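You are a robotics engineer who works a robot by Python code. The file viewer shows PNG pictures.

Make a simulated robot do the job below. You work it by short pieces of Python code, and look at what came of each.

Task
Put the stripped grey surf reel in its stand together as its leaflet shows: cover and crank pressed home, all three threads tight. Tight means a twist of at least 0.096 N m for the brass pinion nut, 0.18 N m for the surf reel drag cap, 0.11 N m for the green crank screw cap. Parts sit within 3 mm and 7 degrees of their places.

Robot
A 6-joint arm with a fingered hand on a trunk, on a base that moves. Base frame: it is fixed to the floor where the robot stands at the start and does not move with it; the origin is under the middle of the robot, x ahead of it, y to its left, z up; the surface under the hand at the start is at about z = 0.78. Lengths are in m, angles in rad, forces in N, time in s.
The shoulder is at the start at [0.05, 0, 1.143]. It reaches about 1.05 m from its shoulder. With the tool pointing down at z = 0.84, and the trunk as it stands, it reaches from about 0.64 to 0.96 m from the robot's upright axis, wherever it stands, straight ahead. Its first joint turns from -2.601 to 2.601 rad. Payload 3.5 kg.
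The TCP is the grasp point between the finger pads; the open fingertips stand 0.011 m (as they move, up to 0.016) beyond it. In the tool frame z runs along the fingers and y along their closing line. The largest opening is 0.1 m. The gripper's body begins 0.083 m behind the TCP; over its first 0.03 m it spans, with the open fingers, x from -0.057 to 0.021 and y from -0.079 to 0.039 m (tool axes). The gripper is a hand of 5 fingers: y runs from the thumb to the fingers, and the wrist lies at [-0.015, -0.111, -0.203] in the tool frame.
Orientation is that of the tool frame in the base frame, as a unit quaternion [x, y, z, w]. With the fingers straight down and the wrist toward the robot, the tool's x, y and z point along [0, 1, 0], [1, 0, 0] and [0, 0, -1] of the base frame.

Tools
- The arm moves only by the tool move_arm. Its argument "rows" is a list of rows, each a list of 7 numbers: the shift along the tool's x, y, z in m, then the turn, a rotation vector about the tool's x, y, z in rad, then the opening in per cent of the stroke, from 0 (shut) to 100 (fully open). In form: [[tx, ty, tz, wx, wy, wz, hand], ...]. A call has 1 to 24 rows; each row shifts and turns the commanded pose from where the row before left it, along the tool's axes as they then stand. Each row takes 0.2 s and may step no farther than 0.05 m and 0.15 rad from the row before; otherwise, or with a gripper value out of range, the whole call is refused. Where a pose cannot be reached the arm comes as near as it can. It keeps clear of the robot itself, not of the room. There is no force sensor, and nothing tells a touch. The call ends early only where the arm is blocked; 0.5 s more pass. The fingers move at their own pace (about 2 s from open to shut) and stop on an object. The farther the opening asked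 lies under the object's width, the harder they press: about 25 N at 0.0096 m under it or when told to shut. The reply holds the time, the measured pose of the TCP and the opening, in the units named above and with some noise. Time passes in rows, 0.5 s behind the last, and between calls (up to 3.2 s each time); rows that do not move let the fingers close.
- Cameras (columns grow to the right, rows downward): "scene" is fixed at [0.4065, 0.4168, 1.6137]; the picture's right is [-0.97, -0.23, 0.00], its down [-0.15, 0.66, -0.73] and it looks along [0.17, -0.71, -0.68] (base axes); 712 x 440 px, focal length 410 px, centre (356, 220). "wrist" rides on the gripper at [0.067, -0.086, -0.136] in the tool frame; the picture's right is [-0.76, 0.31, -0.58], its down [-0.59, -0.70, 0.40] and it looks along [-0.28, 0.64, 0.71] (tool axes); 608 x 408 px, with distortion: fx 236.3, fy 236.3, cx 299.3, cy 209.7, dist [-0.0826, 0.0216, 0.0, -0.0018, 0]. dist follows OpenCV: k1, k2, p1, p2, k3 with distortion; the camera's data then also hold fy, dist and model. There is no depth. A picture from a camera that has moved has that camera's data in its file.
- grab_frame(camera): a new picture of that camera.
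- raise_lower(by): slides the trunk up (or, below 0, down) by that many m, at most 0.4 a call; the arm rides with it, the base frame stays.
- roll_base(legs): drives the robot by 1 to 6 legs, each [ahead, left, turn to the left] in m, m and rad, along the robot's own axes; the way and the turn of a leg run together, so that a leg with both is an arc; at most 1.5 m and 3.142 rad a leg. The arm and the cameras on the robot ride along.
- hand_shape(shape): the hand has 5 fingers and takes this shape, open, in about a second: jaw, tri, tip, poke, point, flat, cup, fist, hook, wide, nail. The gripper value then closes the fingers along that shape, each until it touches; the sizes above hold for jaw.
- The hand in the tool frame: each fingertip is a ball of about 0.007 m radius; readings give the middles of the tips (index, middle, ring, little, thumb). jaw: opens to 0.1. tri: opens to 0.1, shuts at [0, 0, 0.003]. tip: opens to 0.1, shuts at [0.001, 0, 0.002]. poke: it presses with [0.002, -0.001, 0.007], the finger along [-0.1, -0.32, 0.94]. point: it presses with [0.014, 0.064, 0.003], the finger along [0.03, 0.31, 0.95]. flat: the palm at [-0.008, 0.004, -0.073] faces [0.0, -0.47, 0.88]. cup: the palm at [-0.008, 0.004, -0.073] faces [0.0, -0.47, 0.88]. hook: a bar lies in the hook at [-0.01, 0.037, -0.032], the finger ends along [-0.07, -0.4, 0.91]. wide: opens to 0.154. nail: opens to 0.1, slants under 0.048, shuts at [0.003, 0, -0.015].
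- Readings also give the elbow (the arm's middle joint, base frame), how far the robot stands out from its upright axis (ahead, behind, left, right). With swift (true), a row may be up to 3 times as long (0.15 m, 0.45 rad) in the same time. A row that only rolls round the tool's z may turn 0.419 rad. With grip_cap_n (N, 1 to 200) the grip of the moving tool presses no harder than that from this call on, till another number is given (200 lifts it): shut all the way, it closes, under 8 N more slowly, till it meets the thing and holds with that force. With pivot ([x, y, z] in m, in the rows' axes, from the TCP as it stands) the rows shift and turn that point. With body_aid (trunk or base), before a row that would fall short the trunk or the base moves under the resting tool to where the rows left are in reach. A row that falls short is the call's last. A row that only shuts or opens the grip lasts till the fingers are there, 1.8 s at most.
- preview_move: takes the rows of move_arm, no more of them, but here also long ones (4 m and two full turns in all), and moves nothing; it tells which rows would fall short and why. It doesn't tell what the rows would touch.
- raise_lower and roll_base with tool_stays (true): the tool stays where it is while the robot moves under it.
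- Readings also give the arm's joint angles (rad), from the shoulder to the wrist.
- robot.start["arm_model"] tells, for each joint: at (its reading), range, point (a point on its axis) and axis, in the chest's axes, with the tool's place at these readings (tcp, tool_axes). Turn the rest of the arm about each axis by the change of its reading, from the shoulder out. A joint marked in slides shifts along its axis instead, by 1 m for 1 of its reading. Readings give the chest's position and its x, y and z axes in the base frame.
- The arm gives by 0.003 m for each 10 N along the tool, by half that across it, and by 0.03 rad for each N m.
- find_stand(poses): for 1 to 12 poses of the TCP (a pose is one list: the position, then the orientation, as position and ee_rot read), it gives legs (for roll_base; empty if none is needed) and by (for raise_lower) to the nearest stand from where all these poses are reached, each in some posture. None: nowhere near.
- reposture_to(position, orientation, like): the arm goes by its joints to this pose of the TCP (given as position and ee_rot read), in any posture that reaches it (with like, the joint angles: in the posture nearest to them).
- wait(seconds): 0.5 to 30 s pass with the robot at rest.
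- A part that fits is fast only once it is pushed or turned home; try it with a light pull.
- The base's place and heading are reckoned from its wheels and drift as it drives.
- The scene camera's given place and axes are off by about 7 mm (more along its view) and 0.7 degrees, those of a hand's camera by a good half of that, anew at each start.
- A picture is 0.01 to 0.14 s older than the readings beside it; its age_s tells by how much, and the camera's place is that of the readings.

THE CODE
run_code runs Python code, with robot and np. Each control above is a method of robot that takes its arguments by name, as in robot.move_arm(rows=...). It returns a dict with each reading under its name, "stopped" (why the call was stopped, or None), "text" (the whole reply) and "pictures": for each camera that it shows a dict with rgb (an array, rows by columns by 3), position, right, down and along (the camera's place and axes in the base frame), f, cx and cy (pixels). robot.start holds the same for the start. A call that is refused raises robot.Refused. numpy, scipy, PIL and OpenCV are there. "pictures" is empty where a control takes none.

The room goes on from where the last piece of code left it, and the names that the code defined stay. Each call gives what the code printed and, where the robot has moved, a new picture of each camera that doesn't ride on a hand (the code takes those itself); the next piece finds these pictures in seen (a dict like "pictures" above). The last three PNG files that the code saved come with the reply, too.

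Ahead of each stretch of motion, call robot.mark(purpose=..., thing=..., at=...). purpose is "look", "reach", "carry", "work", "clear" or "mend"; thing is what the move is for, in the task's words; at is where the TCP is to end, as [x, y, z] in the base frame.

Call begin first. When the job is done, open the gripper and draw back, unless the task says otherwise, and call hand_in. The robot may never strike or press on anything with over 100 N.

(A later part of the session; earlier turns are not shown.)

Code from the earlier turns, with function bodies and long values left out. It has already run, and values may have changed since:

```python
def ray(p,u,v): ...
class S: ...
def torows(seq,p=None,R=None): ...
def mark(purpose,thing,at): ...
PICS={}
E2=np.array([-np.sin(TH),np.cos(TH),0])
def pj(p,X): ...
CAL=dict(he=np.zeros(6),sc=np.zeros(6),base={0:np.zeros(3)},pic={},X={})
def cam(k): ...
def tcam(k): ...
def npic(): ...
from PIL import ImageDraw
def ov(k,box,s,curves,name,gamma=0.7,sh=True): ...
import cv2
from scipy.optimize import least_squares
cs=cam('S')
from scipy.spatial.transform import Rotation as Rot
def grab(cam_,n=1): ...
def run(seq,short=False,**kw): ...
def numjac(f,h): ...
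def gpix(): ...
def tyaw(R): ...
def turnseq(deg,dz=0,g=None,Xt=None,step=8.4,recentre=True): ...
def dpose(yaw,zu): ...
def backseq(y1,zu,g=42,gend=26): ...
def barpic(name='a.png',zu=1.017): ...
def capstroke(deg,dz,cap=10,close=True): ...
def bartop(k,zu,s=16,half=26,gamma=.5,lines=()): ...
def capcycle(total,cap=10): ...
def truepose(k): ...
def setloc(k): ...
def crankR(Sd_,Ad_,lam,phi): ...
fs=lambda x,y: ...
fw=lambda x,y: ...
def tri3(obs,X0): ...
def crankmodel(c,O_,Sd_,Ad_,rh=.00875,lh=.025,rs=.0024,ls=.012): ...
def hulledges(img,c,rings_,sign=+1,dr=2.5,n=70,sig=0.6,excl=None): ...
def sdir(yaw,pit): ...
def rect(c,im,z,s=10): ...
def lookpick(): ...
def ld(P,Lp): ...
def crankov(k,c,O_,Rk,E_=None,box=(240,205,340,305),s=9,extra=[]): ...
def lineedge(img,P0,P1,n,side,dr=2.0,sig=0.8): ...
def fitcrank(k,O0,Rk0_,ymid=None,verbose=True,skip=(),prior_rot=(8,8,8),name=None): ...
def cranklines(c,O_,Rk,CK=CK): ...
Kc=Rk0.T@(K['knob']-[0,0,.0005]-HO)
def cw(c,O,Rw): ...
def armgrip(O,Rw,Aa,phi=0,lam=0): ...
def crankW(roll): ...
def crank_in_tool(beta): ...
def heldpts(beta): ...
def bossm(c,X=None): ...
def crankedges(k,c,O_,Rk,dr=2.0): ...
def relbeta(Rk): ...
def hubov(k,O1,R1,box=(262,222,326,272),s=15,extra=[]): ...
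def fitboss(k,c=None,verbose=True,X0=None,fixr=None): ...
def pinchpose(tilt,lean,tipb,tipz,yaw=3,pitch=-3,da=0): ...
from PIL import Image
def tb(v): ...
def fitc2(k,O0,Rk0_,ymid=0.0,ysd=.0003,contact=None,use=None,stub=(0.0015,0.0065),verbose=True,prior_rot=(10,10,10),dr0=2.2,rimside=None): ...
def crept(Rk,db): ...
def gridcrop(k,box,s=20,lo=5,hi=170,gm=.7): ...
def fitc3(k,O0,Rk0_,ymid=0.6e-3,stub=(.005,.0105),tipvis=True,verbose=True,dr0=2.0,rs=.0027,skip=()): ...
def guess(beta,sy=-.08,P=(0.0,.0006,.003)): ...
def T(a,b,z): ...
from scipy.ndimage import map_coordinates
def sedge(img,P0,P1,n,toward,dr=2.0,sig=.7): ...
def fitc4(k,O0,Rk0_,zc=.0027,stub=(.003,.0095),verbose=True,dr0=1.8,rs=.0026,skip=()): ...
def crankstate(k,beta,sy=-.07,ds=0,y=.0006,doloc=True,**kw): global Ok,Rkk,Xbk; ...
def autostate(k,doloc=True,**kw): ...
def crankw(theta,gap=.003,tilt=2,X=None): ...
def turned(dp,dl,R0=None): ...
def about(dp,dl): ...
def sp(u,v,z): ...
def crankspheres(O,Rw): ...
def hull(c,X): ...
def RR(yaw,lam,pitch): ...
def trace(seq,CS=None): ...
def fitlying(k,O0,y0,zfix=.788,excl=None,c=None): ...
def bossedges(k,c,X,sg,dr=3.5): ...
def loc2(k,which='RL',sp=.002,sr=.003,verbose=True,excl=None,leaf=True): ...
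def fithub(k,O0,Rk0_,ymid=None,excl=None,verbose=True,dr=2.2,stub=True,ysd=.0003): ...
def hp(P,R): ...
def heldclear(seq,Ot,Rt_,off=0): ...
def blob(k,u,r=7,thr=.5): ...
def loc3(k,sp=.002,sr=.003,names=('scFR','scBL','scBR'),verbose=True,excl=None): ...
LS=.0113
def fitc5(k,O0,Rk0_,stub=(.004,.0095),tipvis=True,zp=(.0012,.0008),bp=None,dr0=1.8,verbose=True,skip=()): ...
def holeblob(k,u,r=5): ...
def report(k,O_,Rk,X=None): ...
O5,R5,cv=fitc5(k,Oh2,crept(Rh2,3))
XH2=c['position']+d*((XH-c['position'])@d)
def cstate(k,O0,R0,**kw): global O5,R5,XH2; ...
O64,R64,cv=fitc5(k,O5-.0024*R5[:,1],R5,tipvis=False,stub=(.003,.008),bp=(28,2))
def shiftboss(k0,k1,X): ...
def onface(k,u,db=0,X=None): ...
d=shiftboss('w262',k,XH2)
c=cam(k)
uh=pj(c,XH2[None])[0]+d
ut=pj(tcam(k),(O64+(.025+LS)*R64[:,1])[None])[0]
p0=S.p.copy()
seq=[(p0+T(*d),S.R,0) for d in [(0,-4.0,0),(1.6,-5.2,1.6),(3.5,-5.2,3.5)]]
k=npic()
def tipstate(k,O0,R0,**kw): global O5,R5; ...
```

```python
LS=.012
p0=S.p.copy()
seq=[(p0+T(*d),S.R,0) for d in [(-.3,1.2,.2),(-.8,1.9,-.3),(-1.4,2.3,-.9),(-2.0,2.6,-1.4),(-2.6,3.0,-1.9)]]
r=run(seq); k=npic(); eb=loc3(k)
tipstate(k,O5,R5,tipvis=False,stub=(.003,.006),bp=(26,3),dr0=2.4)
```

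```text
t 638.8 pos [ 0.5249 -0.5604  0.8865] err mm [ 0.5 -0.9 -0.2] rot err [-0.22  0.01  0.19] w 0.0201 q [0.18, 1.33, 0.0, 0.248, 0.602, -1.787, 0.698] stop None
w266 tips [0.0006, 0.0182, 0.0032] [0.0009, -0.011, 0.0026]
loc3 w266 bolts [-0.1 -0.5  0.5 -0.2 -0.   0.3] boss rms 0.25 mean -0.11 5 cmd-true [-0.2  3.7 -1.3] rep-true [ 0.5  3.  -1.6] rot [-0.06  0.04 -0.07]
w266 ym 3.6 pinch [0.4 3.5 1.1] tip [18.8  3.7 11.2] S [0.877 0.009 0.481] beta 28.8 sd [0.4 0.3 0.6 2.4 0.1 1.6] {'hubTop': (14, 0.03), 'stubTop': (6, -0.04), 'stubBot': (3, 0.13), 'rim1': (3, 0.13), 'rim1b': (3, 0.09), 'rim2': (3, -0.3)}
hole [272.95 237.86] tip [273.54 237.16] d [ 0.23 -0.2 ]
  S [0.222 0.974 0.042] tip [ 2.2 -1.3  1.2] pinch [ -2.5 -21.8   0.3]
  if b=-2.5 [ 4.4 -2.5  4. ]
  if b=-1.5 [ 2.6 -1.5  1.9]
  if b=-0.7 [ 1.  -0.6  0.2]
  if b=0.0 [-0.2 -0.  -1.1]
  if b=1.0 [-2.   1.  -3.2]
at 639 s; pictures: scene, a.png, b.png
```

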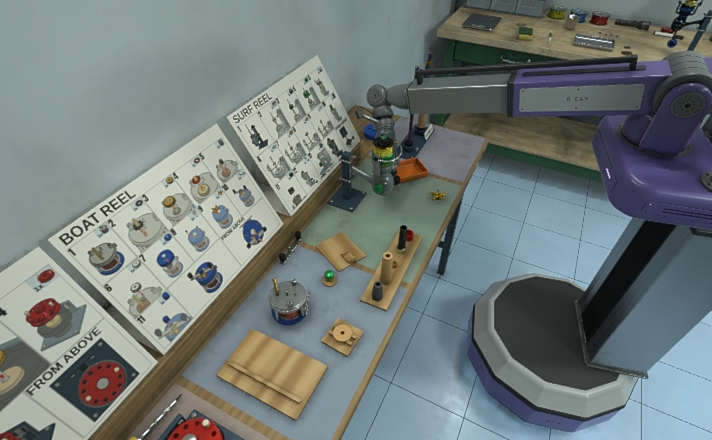

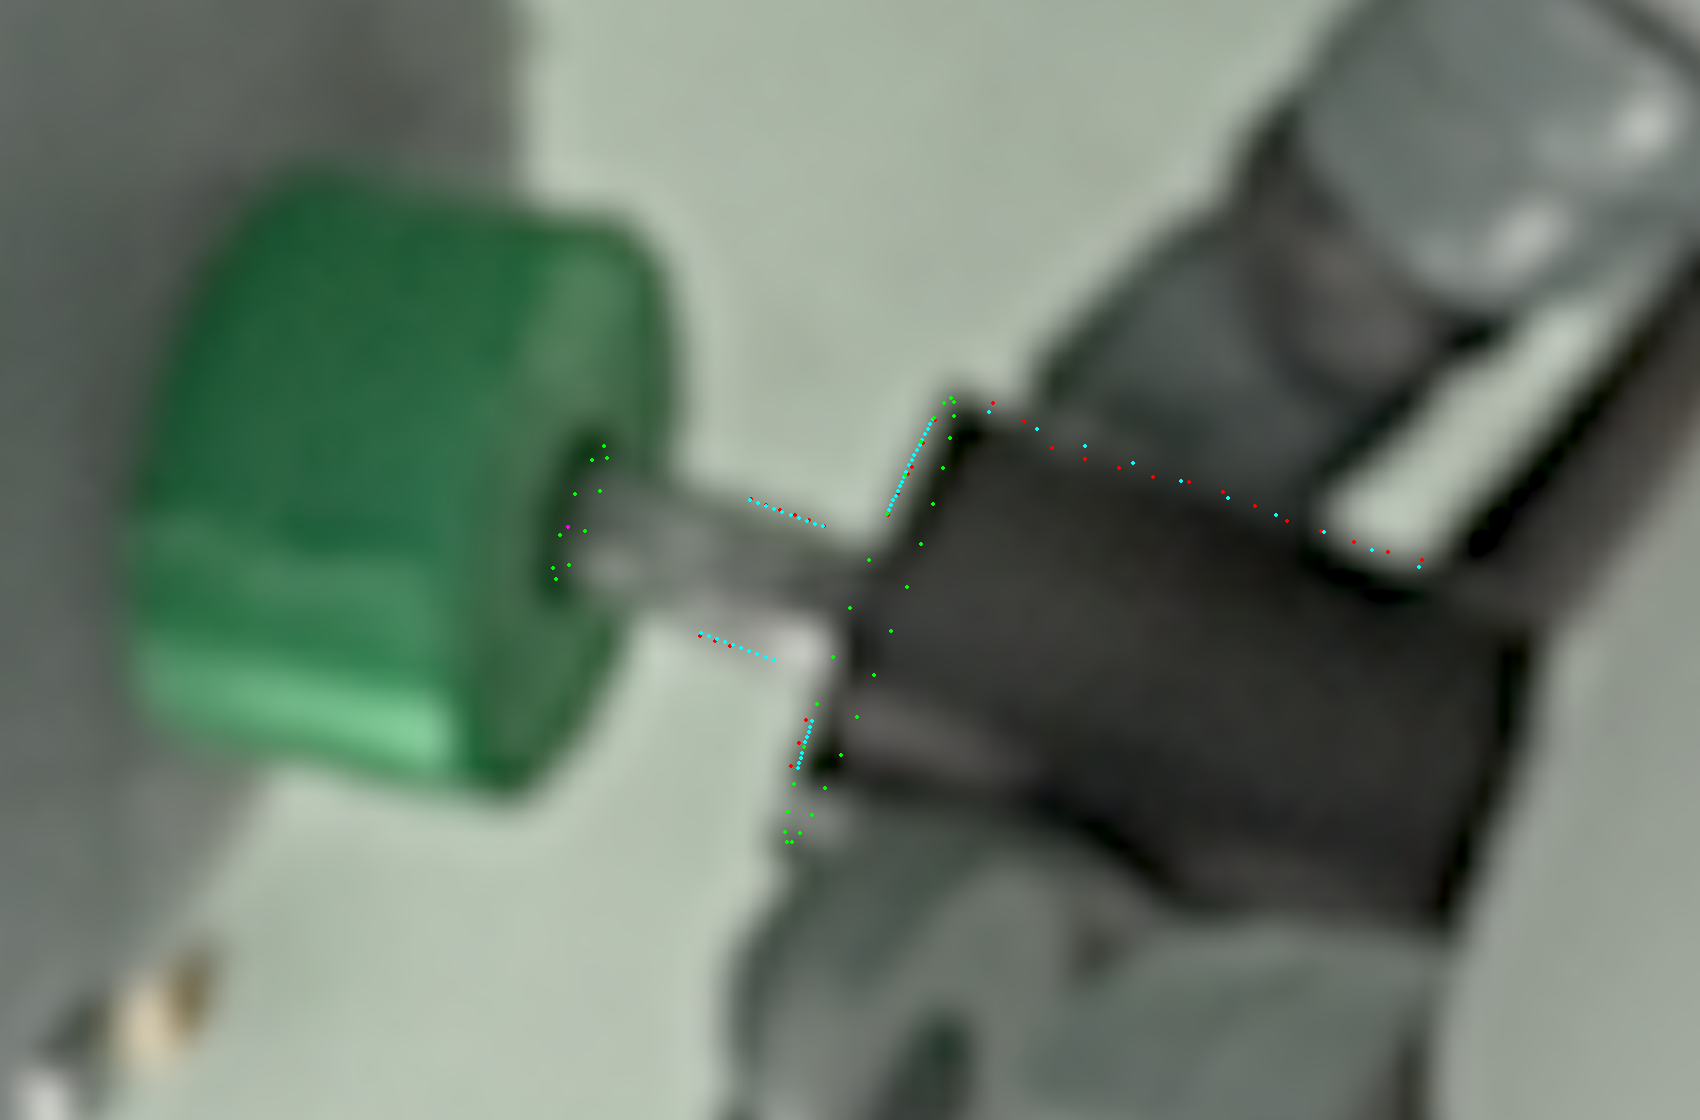

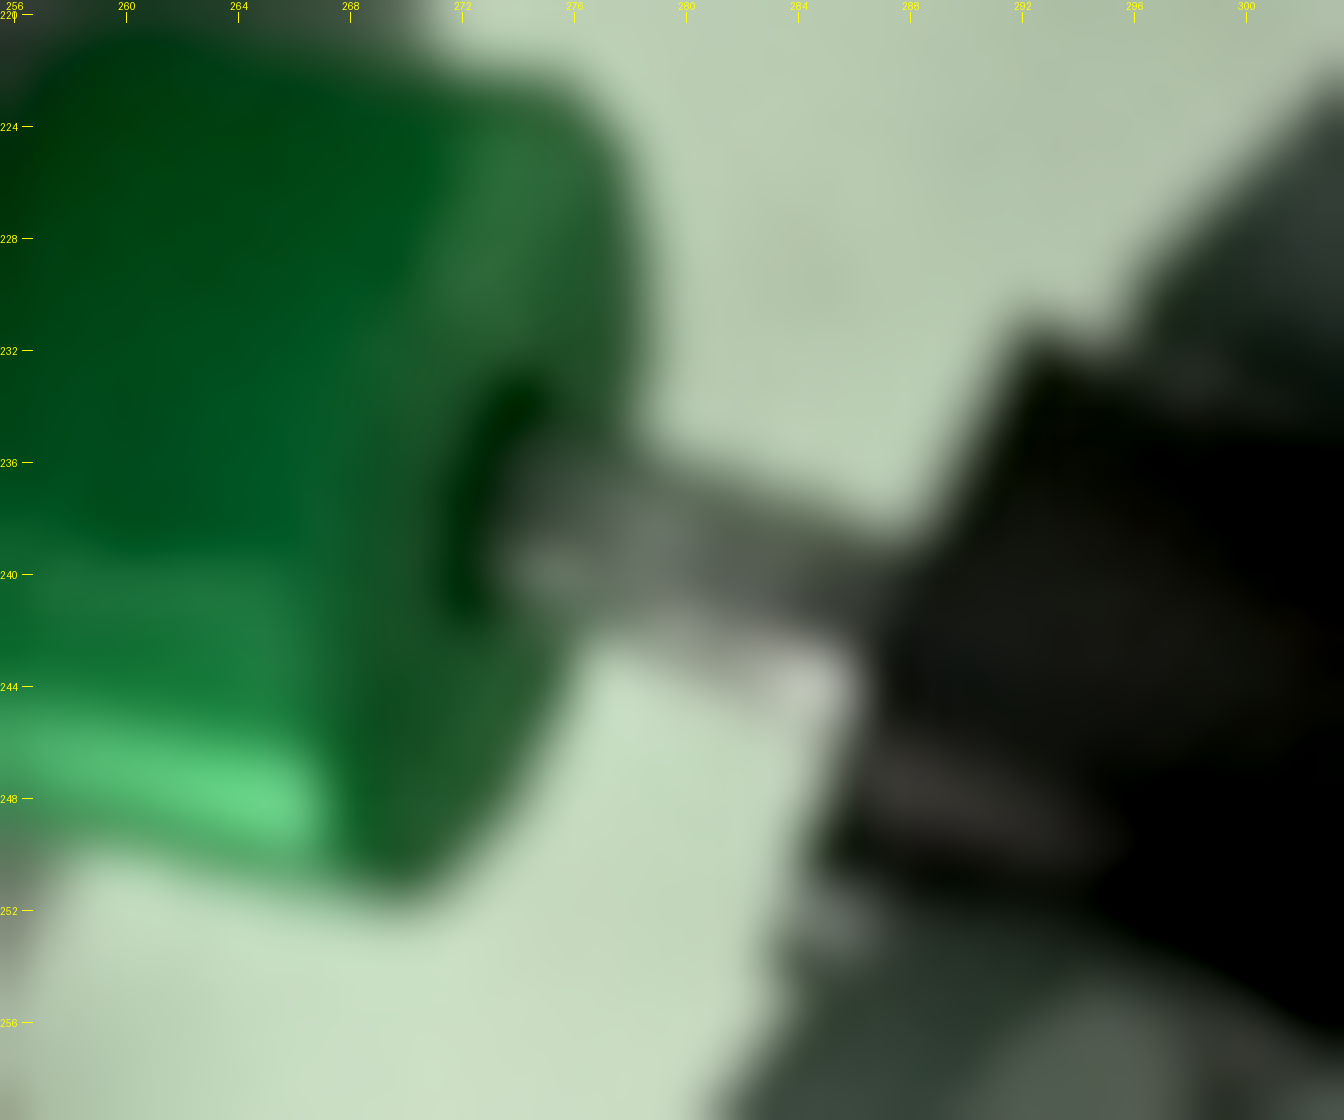

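```python
p0=S.p.copy()
seq=[(p0+T(*d),S.R,0) for d in [(0,1.3,.1),(.4,2.4,.3),(1.2,3.3,.5)]]
r=run(seq); k=npic(); eb=loc3(k)
tipstate(k,O5,R5,tipvis=False,stub=(.003,.005),bp=(29,3),dr0=2.6)
```

```text
t 639.6 pos [ 0.5257 -0.5561  0.8884] err mm [-0.7  0.5  1.2] rot err [-0.2  -0.07  0.27] w 0.0201 q [0.175, 1.33, 0.0, 0.248, 0.604, -1.785, 0.703] stop None
w267 tips [0.0006, 0.0182, 0.0032] [0.0009, -0.011, 0.0026]
loc3 w267 bolts [-0.2 -0.6  0.5 -0.2 -0.   0.3] boss rms 0.25 mean -0.13 5 cmd-true [ 0.9  2.9 -1.4] rep-true [ 0.1  3.3 -0.2] rot [-0.04  0.07 -0.07]
w267 ym 3.6 pinch [0.2 3.6 1.2] tip [18.4  4.1 11.7] S [0.864 0.023 0.503] beta 30.2 sd [0.4 0.3 0.6 2.1 0.1 1.4] {'hubTop': (14, 0.03), 'stubTop': (6, -0.0), 'rim1': (3, 0.07), 'rim1b': (3, 0.1), 'rim2': (3, -0.21)}
hole [276.99 238.19] tip [273.9 237.3] d [-0.78 -0.64]
  S [0.202 0.979 0.021] tip [1.7 2.7 1.1] pinch [ -2.5 -17.9   0.7]
  if b=-2.5 [ 9.7 -2.5 10.5]
  if b=-1.5 [ 7.8 -1.5  8.4]
  if b=-0.7 [ 6.2 -0.6  6.7]
  if b=0.0 [5.  0.  5.3]
  if b=1.0 [3.1 1.  3.2]
at 640 s; pictures: scene, a.png, b.png
```

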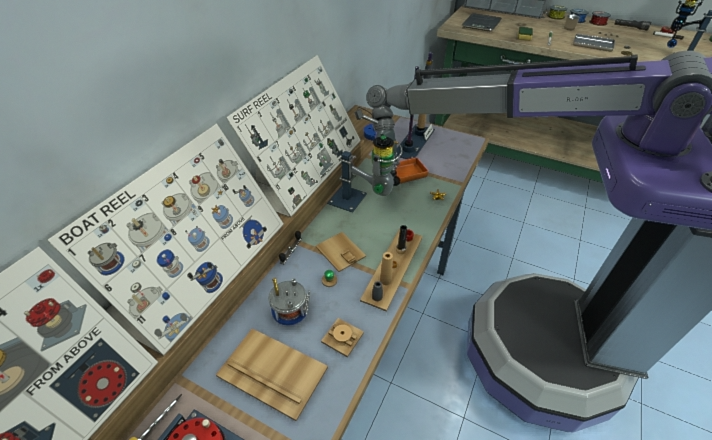

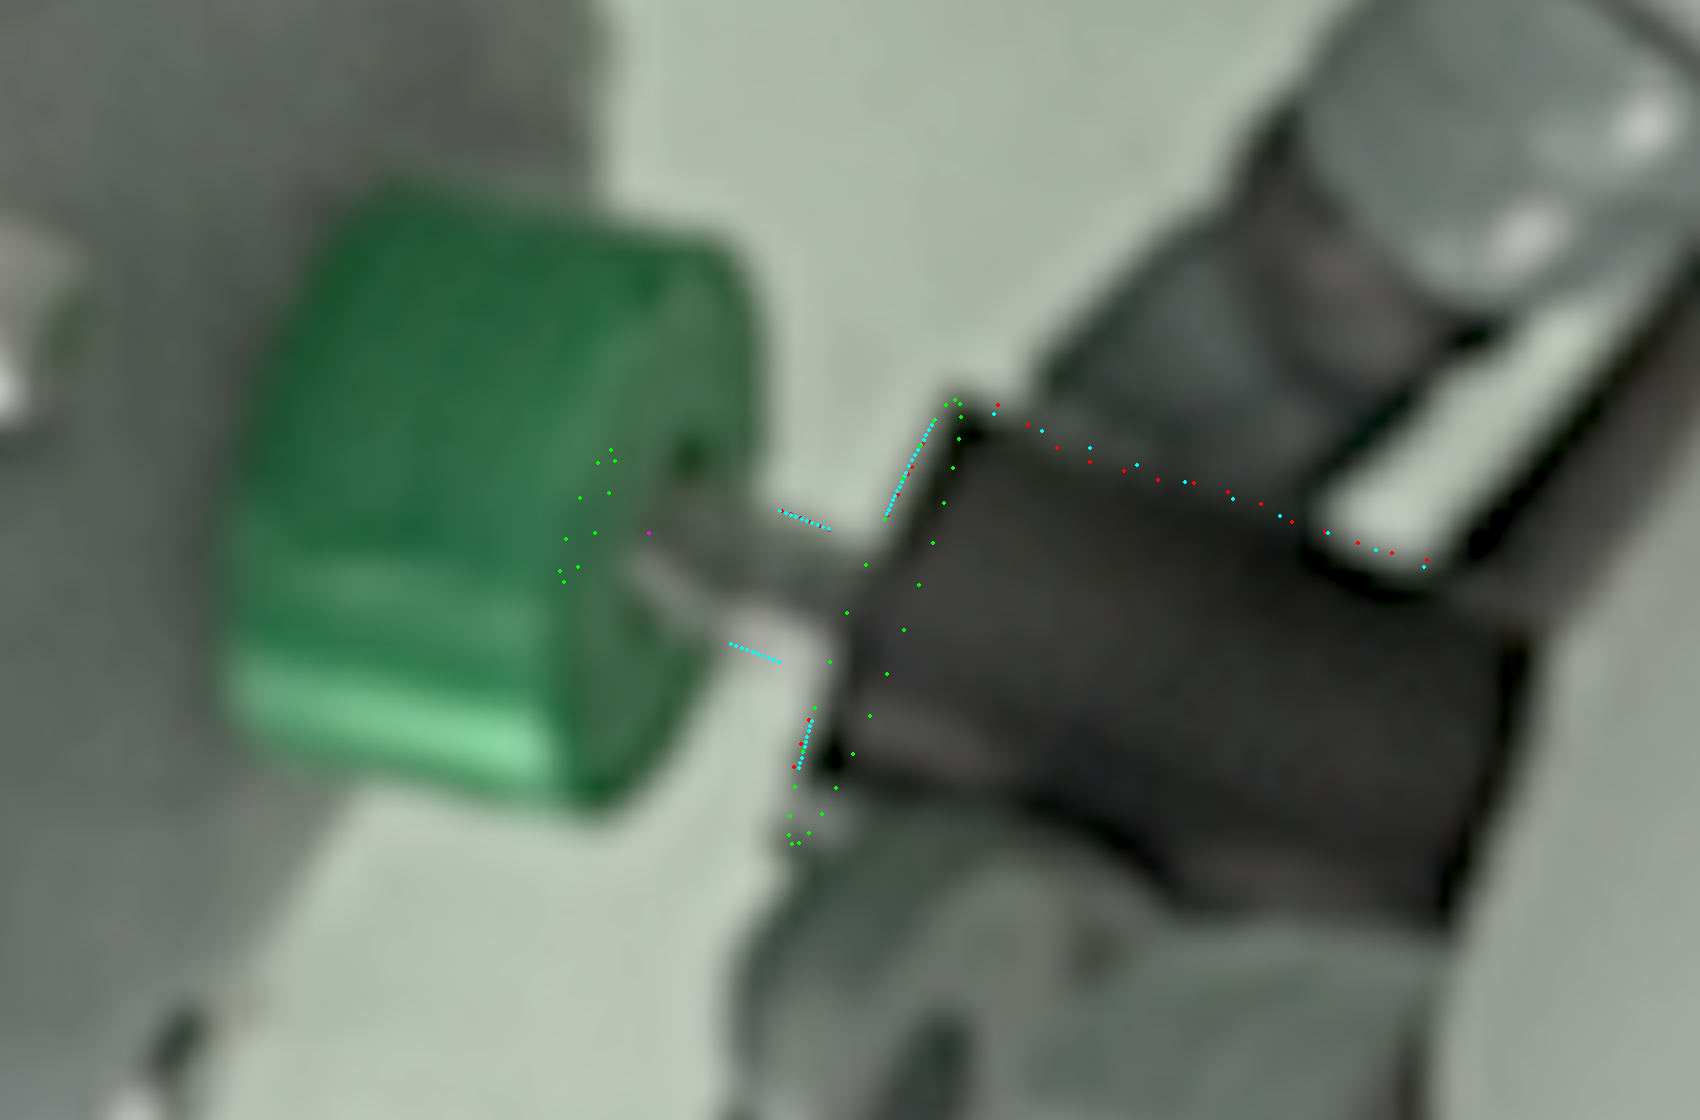

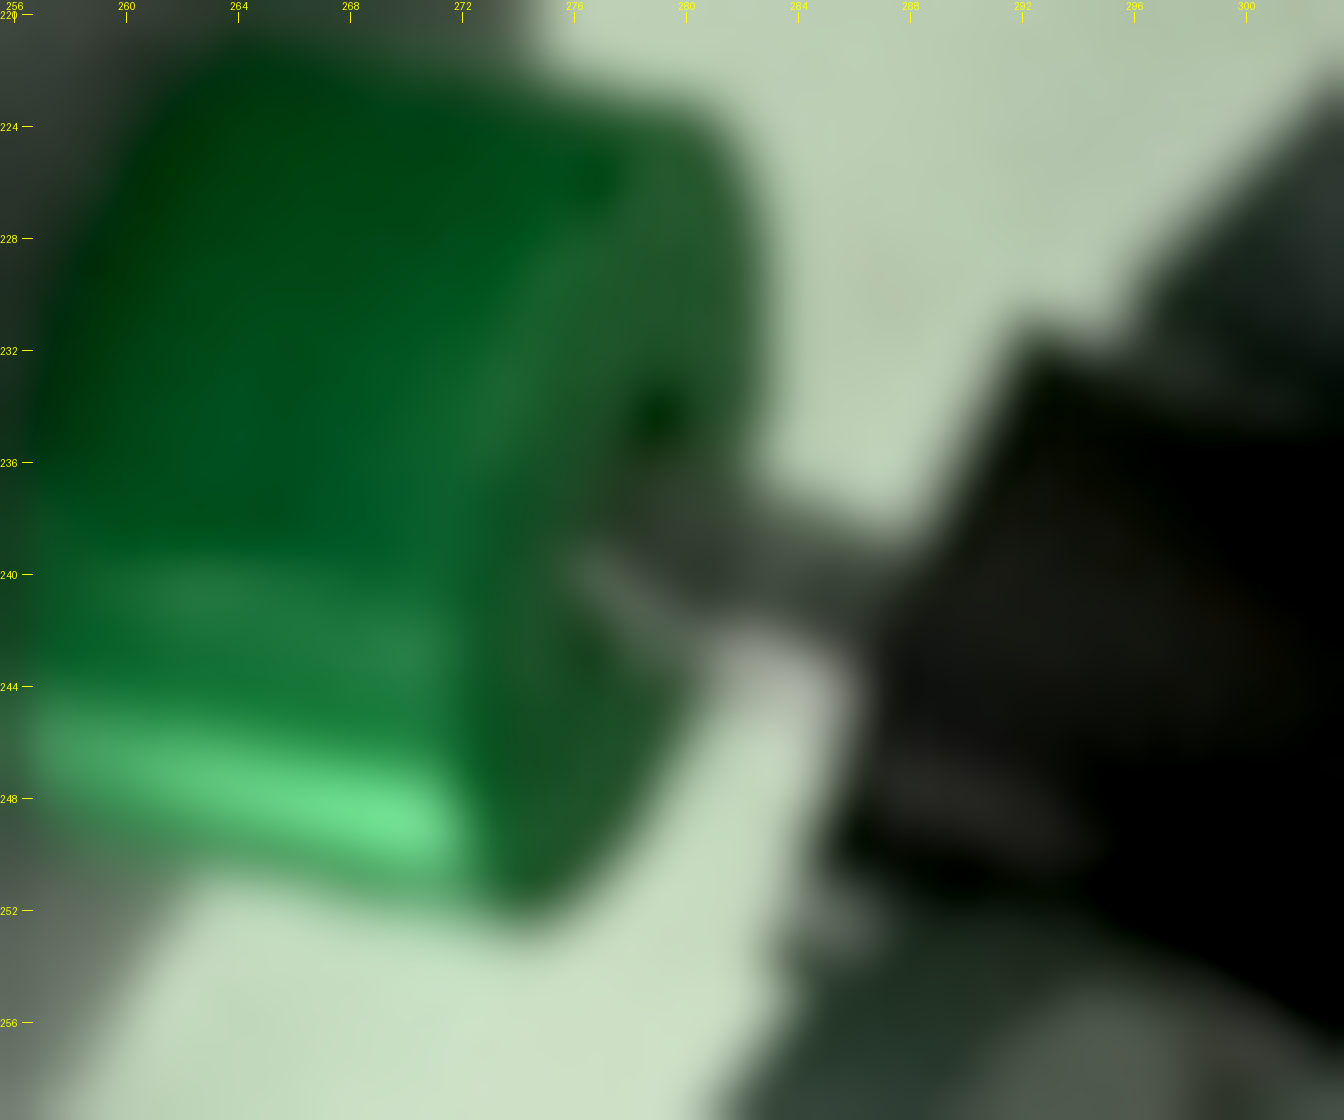

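```python
p0=S.p.copy()
seq=[(p0+T(*d),S.R,0) for d in [(.9,.6,.1),(1.9,1.4,.2),(2.8,2.5,.3),(3.4,3.9,.3),(3.7,5.2,.3)]]
r=run(seq,grip_cap_n=10); k=npic(); eb=loc3(k)
R0=crept(R5,-10); O0=O5+.016*R5[:,1]-.016*R0[:,1]
O5,R5,cv=fitc5(k,O0,R0,tipvis=False,skip=('stubTop','stubBot'),bp=(40,3),dr0=2.0); Ow,Rw=report(k,O5,R5,XH2)
ov(k,(255,208,340,268),20,cv,'/tmp/a.png',gamma=.6)
sc=grab('scene',8); PICS['s'+k]=sc
ov(sc,(365,150,425,205),18,[np.vstack([pj(cs,(lambda O,R:(O+R@Kc)[None])(*crankw(th,gap=.003,tilt=0))) for th in range(-20,41,10)])],'/tmp/b.png',gamma=.6)
```

```text
t 640.8 pos [ 0.5312 -0.5523  0.8875] err mm [-0.1  0.2 -0. ] rot err [-0.25  0.09  0.26] w 0.0203 q [0.168, 1.332, 0.0, 0.253, 0.607, -1.784, 0.709] stop None
w268 tips [0.0009, 0.0176, 0.0043] [0.0015, -0.0121, 0.0027]
loc3 w268 bolts [-1.5 -0.6  0.2 -1.  -0.8  0.5] boss rms 0.40 mean -0.17 11 cmd-true [-0.3  6.  -1.5] rep-true [-0.4  6.2 -1.6] rot [ 0.2  -0.13  0.52]
w268 ym 2.8 pinch [0.4 2.8 1.1] tip [16.   2.1 15.1] S [ 0.742 -0.037  0.669] beta 42.0 sd [0.4 0.3 0.6 2.8 0.1 2.2] {'hubTop': (14, 0.01), 'rim1': (3, 0.04), 'rim1b': (2, -0.08), 'rim2': (2, 0.33)}
  S [-0.023  0.999  0.035] tip [1.9 5.3 2.6] pinch [  2.4 -15.7   1.9]
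at 641 s; pictures: scene, a.png, b.png
```

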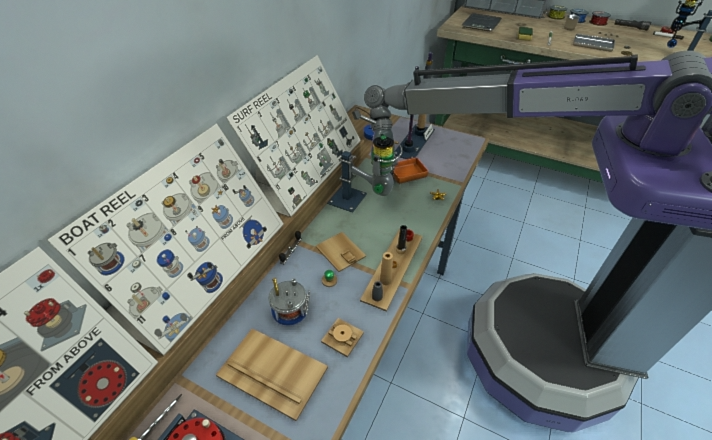

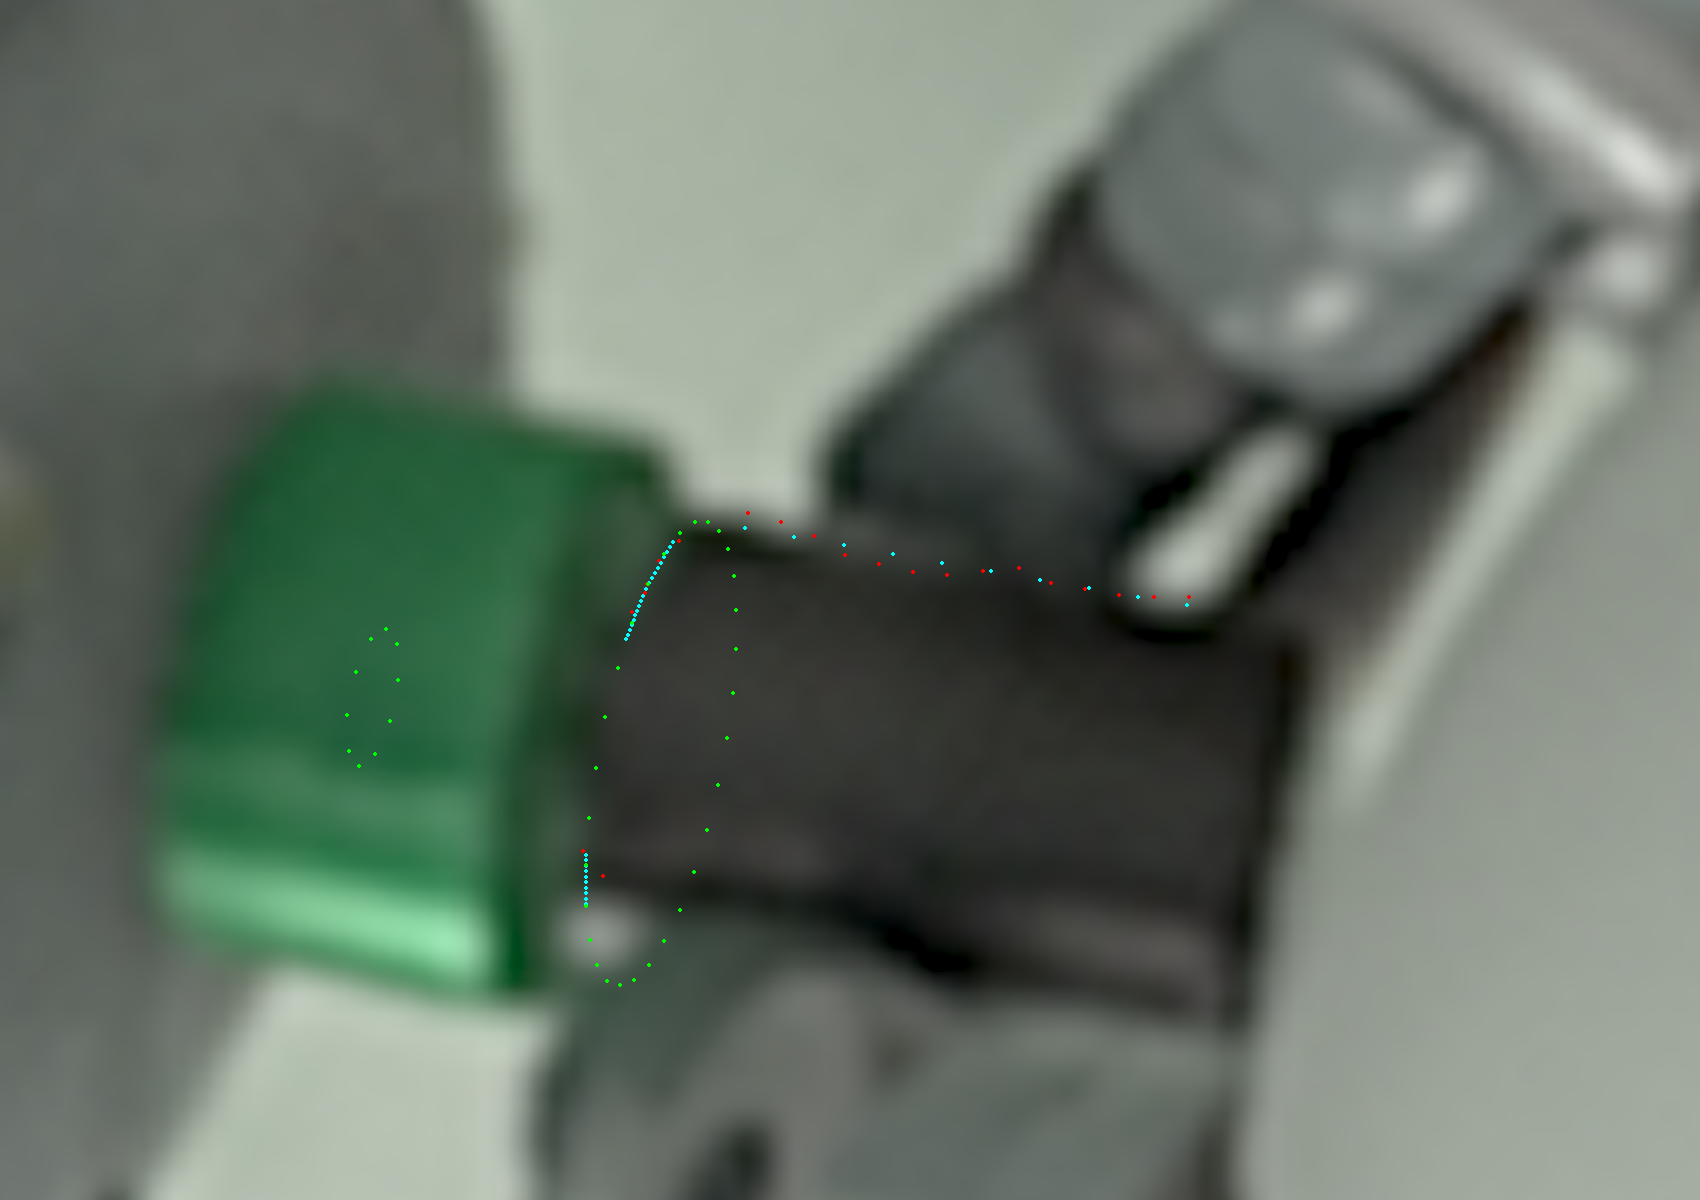

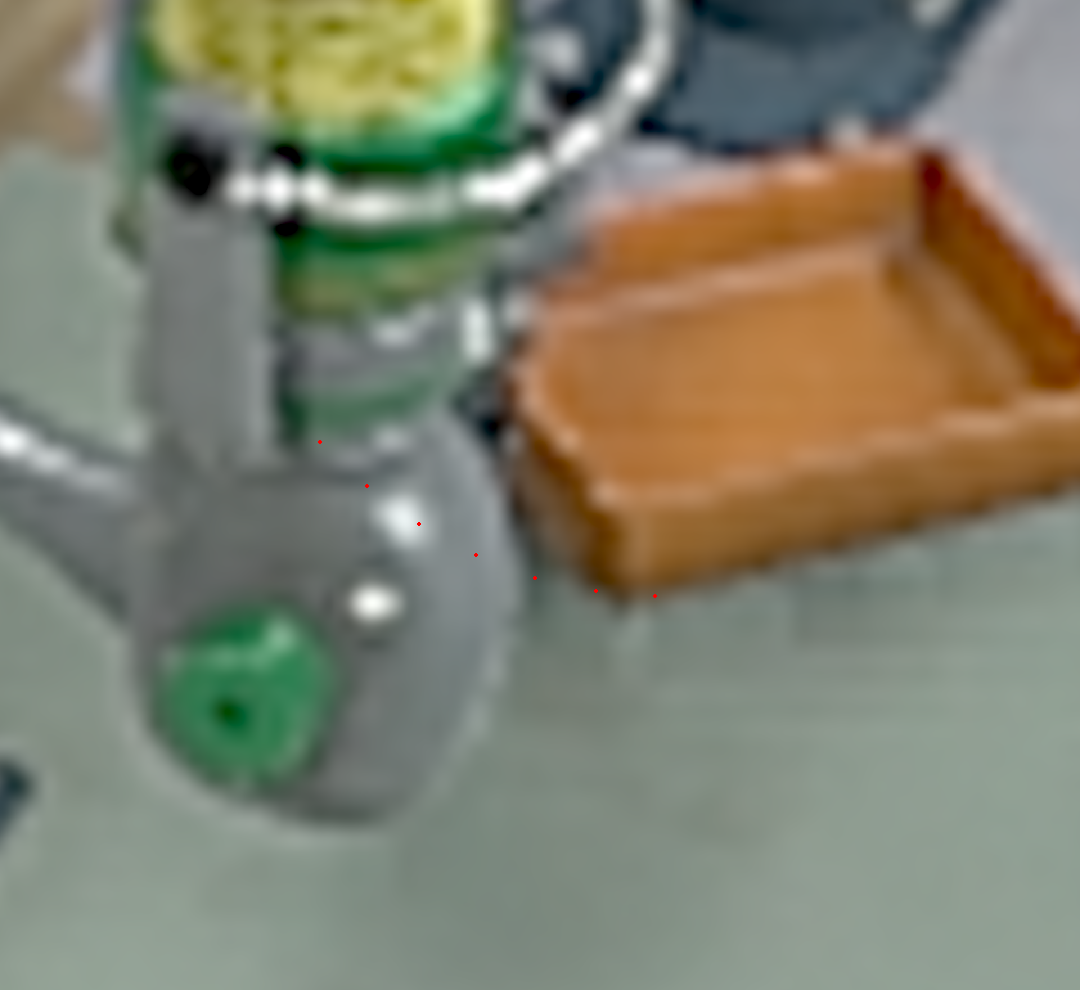

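```python
CAL['pic'][k]=CAL['pic']['w267'].copy()
PINt=np.array([.0004,.0028,.0012]); Pc=S.p+S.R@PINt; Rs=S.R.copy()
def about2(dp,dl):
    Rn=Rot.from_rotvec(np.radians(dp)*E2).as_matrix()@Rs@Rot.from_rotvec([0,np.radians(dl),0]).as_matrix(); return Pc-Rn@PINt,Rn
seq=[(*about2(18*t,6.5*min(1,t*1.25)),0) for t in (.12,.34,.58,.8,.94,1)]
trace([(p-T(0,2,-1),R,18) for p,R,g in seq])
pv=robot.preview_move(rows=torows(seq)); print(pv['text'][:60])
if 'every row is in reach' in pv['text']:
    r=run(seq,grip_cap_n=4); k=npic()
    ov(k,(255,208,340,268),20,[],'/tmp/a.png',gamma=.6)
    sc=grab('scene',8); PICS['s'+k]=sc
    ov(sc,(365,150,425,205),18,[np.vstack([pj(cs,(lambda O,R:(O+R@Kc)[None])(*crankw(th,gap=.003,tilt=0))) for th in range(-20,41,10)]),cw(cs,*crankw(0,gap=.003,tilt=0))[3]],'/tmp/b.png',gamma=.6)
    Image.fromarray(np.clip(PICS[k]['rgb'],0,255).astype(np.uint8)).resize((1216,816)).save('/tmp/c.png')
```

```text
[ 0.17  1.33  0.    0.26  0.63 -1.8   0.74] 0.0 0 ('', '') boss 3 thumb
[ 0.18  1.32  0.    0.26  0.66 -1.84  0.79] 0.0 0 ('', '') boss 3 index
[ 0.19  1.3   0.    0.27  0.69 -1.87  0.85] 0.0 0 ('', '') boss 3 index
[ 0.19  1.29  0.    0.28  0.72 -1.9   0.91] 0.0 0 ('', '') boss 3 index
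[ 0.19  1.29  0.    0.28  0.73 -1.93  0.94] 0.0 0 ('', '') boss 3 index
[ 0.19  1.29  0.    0.28  0.73 -1.95  0.95] 0.0 0 ('', '') boss 3 index
every row is in reach
fingertips at the last pose, as now be
t 642.7 pos [ 0.5329 -0.5529  0.8874] err mm [ 0.9 -0.2 -0. ] rot err [-0.05 -0.15 -0.2 ] w 0.0215 q [0.19, 1.286, 0.0, 0.283, 0.733, -1.941, 0.951] stop None
w269 tips [-0.0002, 0.0193, 0.0023] [0.0006, -0.012, 0.0018]
at 643 s; pictures: scene, a.png, b.png, c.png
```

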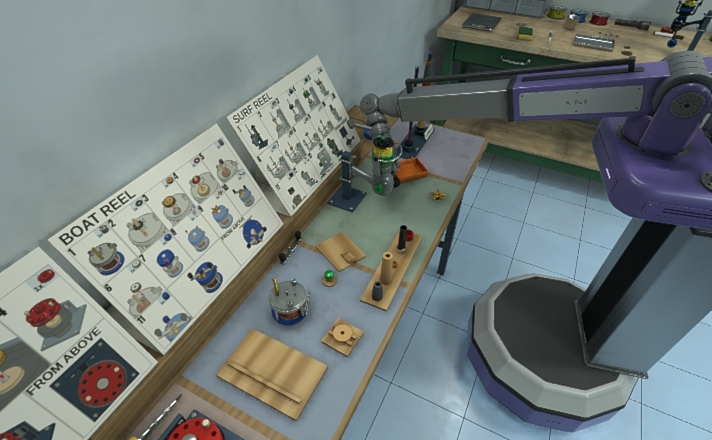

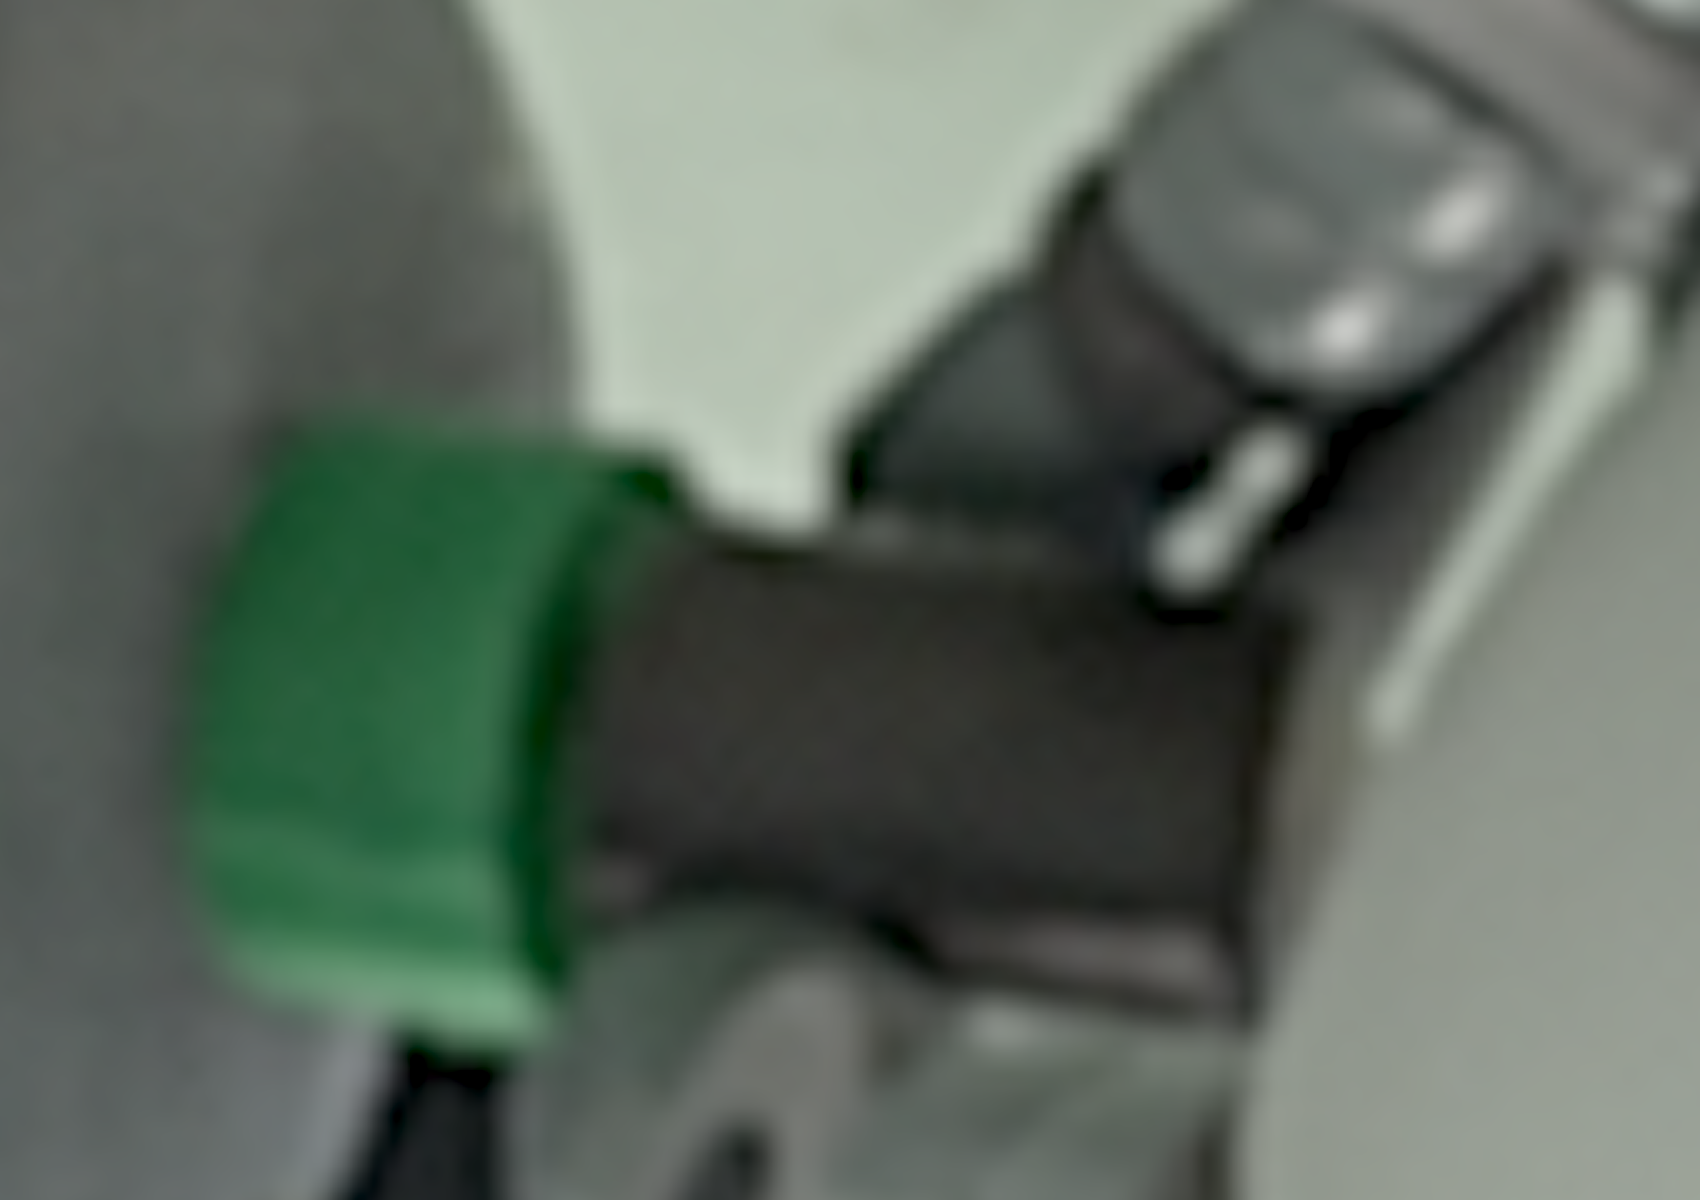

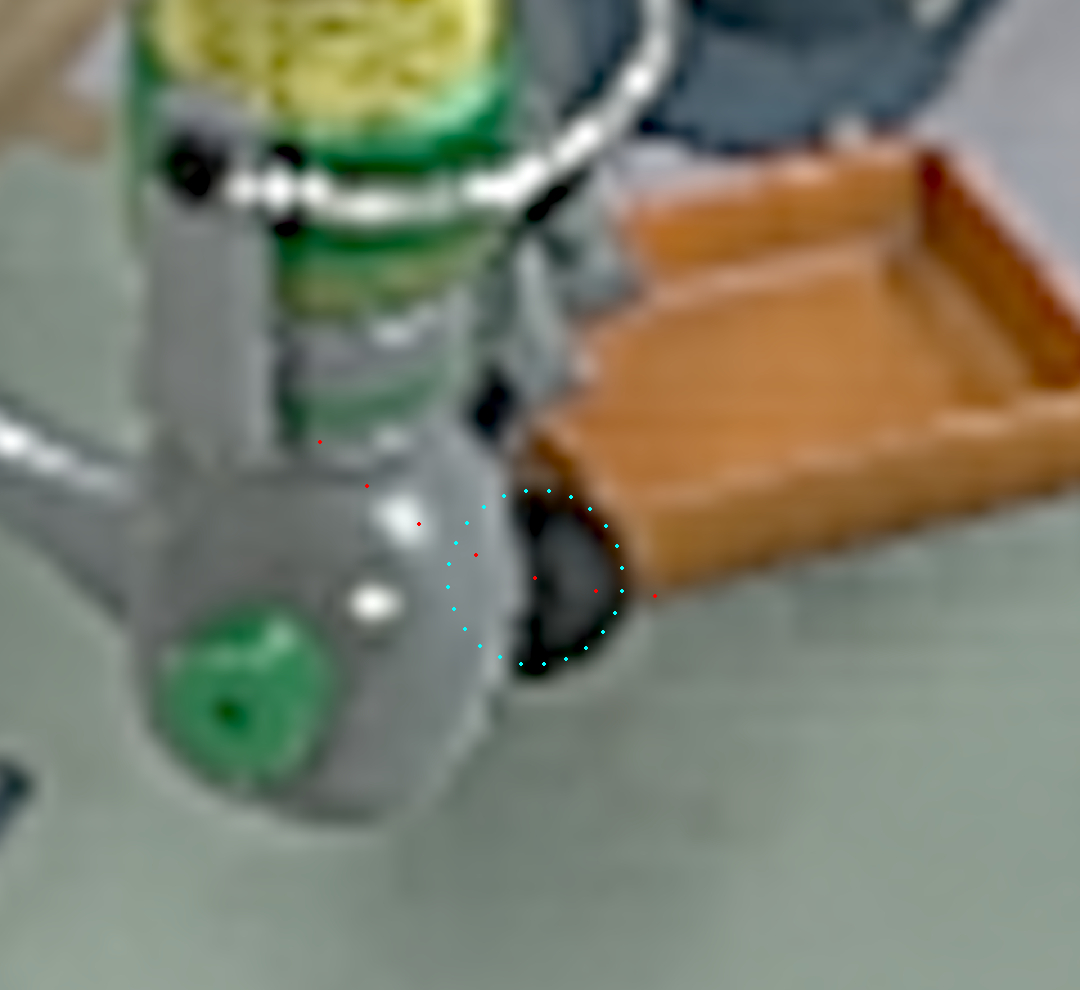

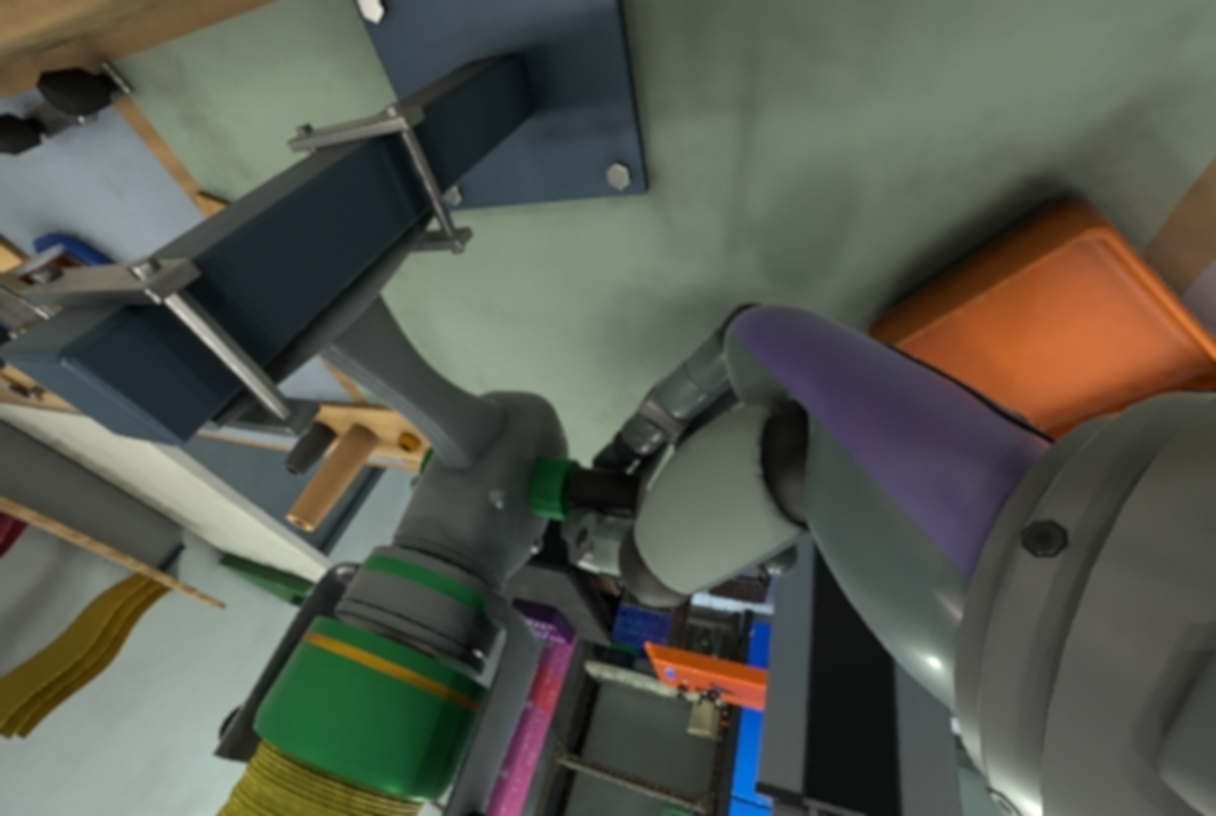

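```python
PN=S.p.copy()
seq=[(PN+T(0,d,0),S.R,0) for d in (.3,.8,1.3,1.8,2.5,3.5,4.7,6,7,7,7)]
mark('work','crank',seq[-1][0])
r=run(seq,grip_cap_n=25); k=npic()
def pair(ks,box=(258,218,335,268),s=12):
    W=Image.new('RGB',((box[2]-box[0])*s*2,(box[3]-box[1])*s*((len(ks)+1)//2)))
    for i,kk in enumerate(ks):
        I=ov(kk,box,s,[],None,gamma=.55); ImageDraw.Draw(I).text((4,4),kk,fill='yellow'); W.paste(I,((i%2)*I.width,(i//2)*I.height))
    return W
pair(['w269',k]).save('/tmp/a.png')
def prof(k,p0=(268,238.5),p1=(325,244.5),w=4):
    im=np.clip(PICS[k]['rgb'],0,255).astype(np.float32); p0,p1=np.array(p0),np.array(p1); t=np.arange(0,np.linalg.norm(p1-p0),.25); d=(p1-p0)/np.linalg.norm(p1-p0); n=np.array([-d[1],d[0]])
    P=np.mean([np.stack([map_coordinates(im[...,j],[(p0+o*n)[1]+t*d[1],(p0+o*n)[0]+t*d[0]],order=3) for j in range(3)],1) for o in np.linspace(-w/2,w/2,5)],0); return p0[0]+t*d[0],P
def gapinfo(k,p0=(262,241.5),p1=(328,247)):
    u,P=prof(k,p0,p1); L=P.mean(1); G=P[:,1]-P[:,0]
    from scipy.ndimage import gaussian_filter1d as gf
    dL=np.gradient(gf(L,3)); dG=np.gradient(gf(G,3))
    pk=lambda y,a,b:u[(u>a)&(u<b)][np.argmax(y[(u>a)&(u<b)])]
    print(k,'boss inner %.2f'%pk(dG,262.5,274),'boss rim %.2f'%pk(-dL,276,288),'green end %.2f'%pk(-dG,278,291),'hub end %.2f'%pk(dL,312,326))
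gapinfo('w269'); gapinfo(k)
```

```text
t 645.0 pos [ 0.5332 -0.5486  0.8884] err mm [-0.5 -2.7  1. ] rot err [-0.11 -0.25 -0.25] w 0.0159 q [0.183, 1.288, 0.0, 0.283, 0.733, -1.936, 0.956] stop None
w270 tips [0.0005, 0.0183, 0.0042] [-0.0003, -0.0092, 0.0022]
w269 boss inner 264.49 boss rim 280.19 green end 280.69 hub end 318.80
w270 boss inner 269.72 boss rim 285.92 green end 286.42 hub end 323.04
at 645 s; pictures: scene, a.png
```

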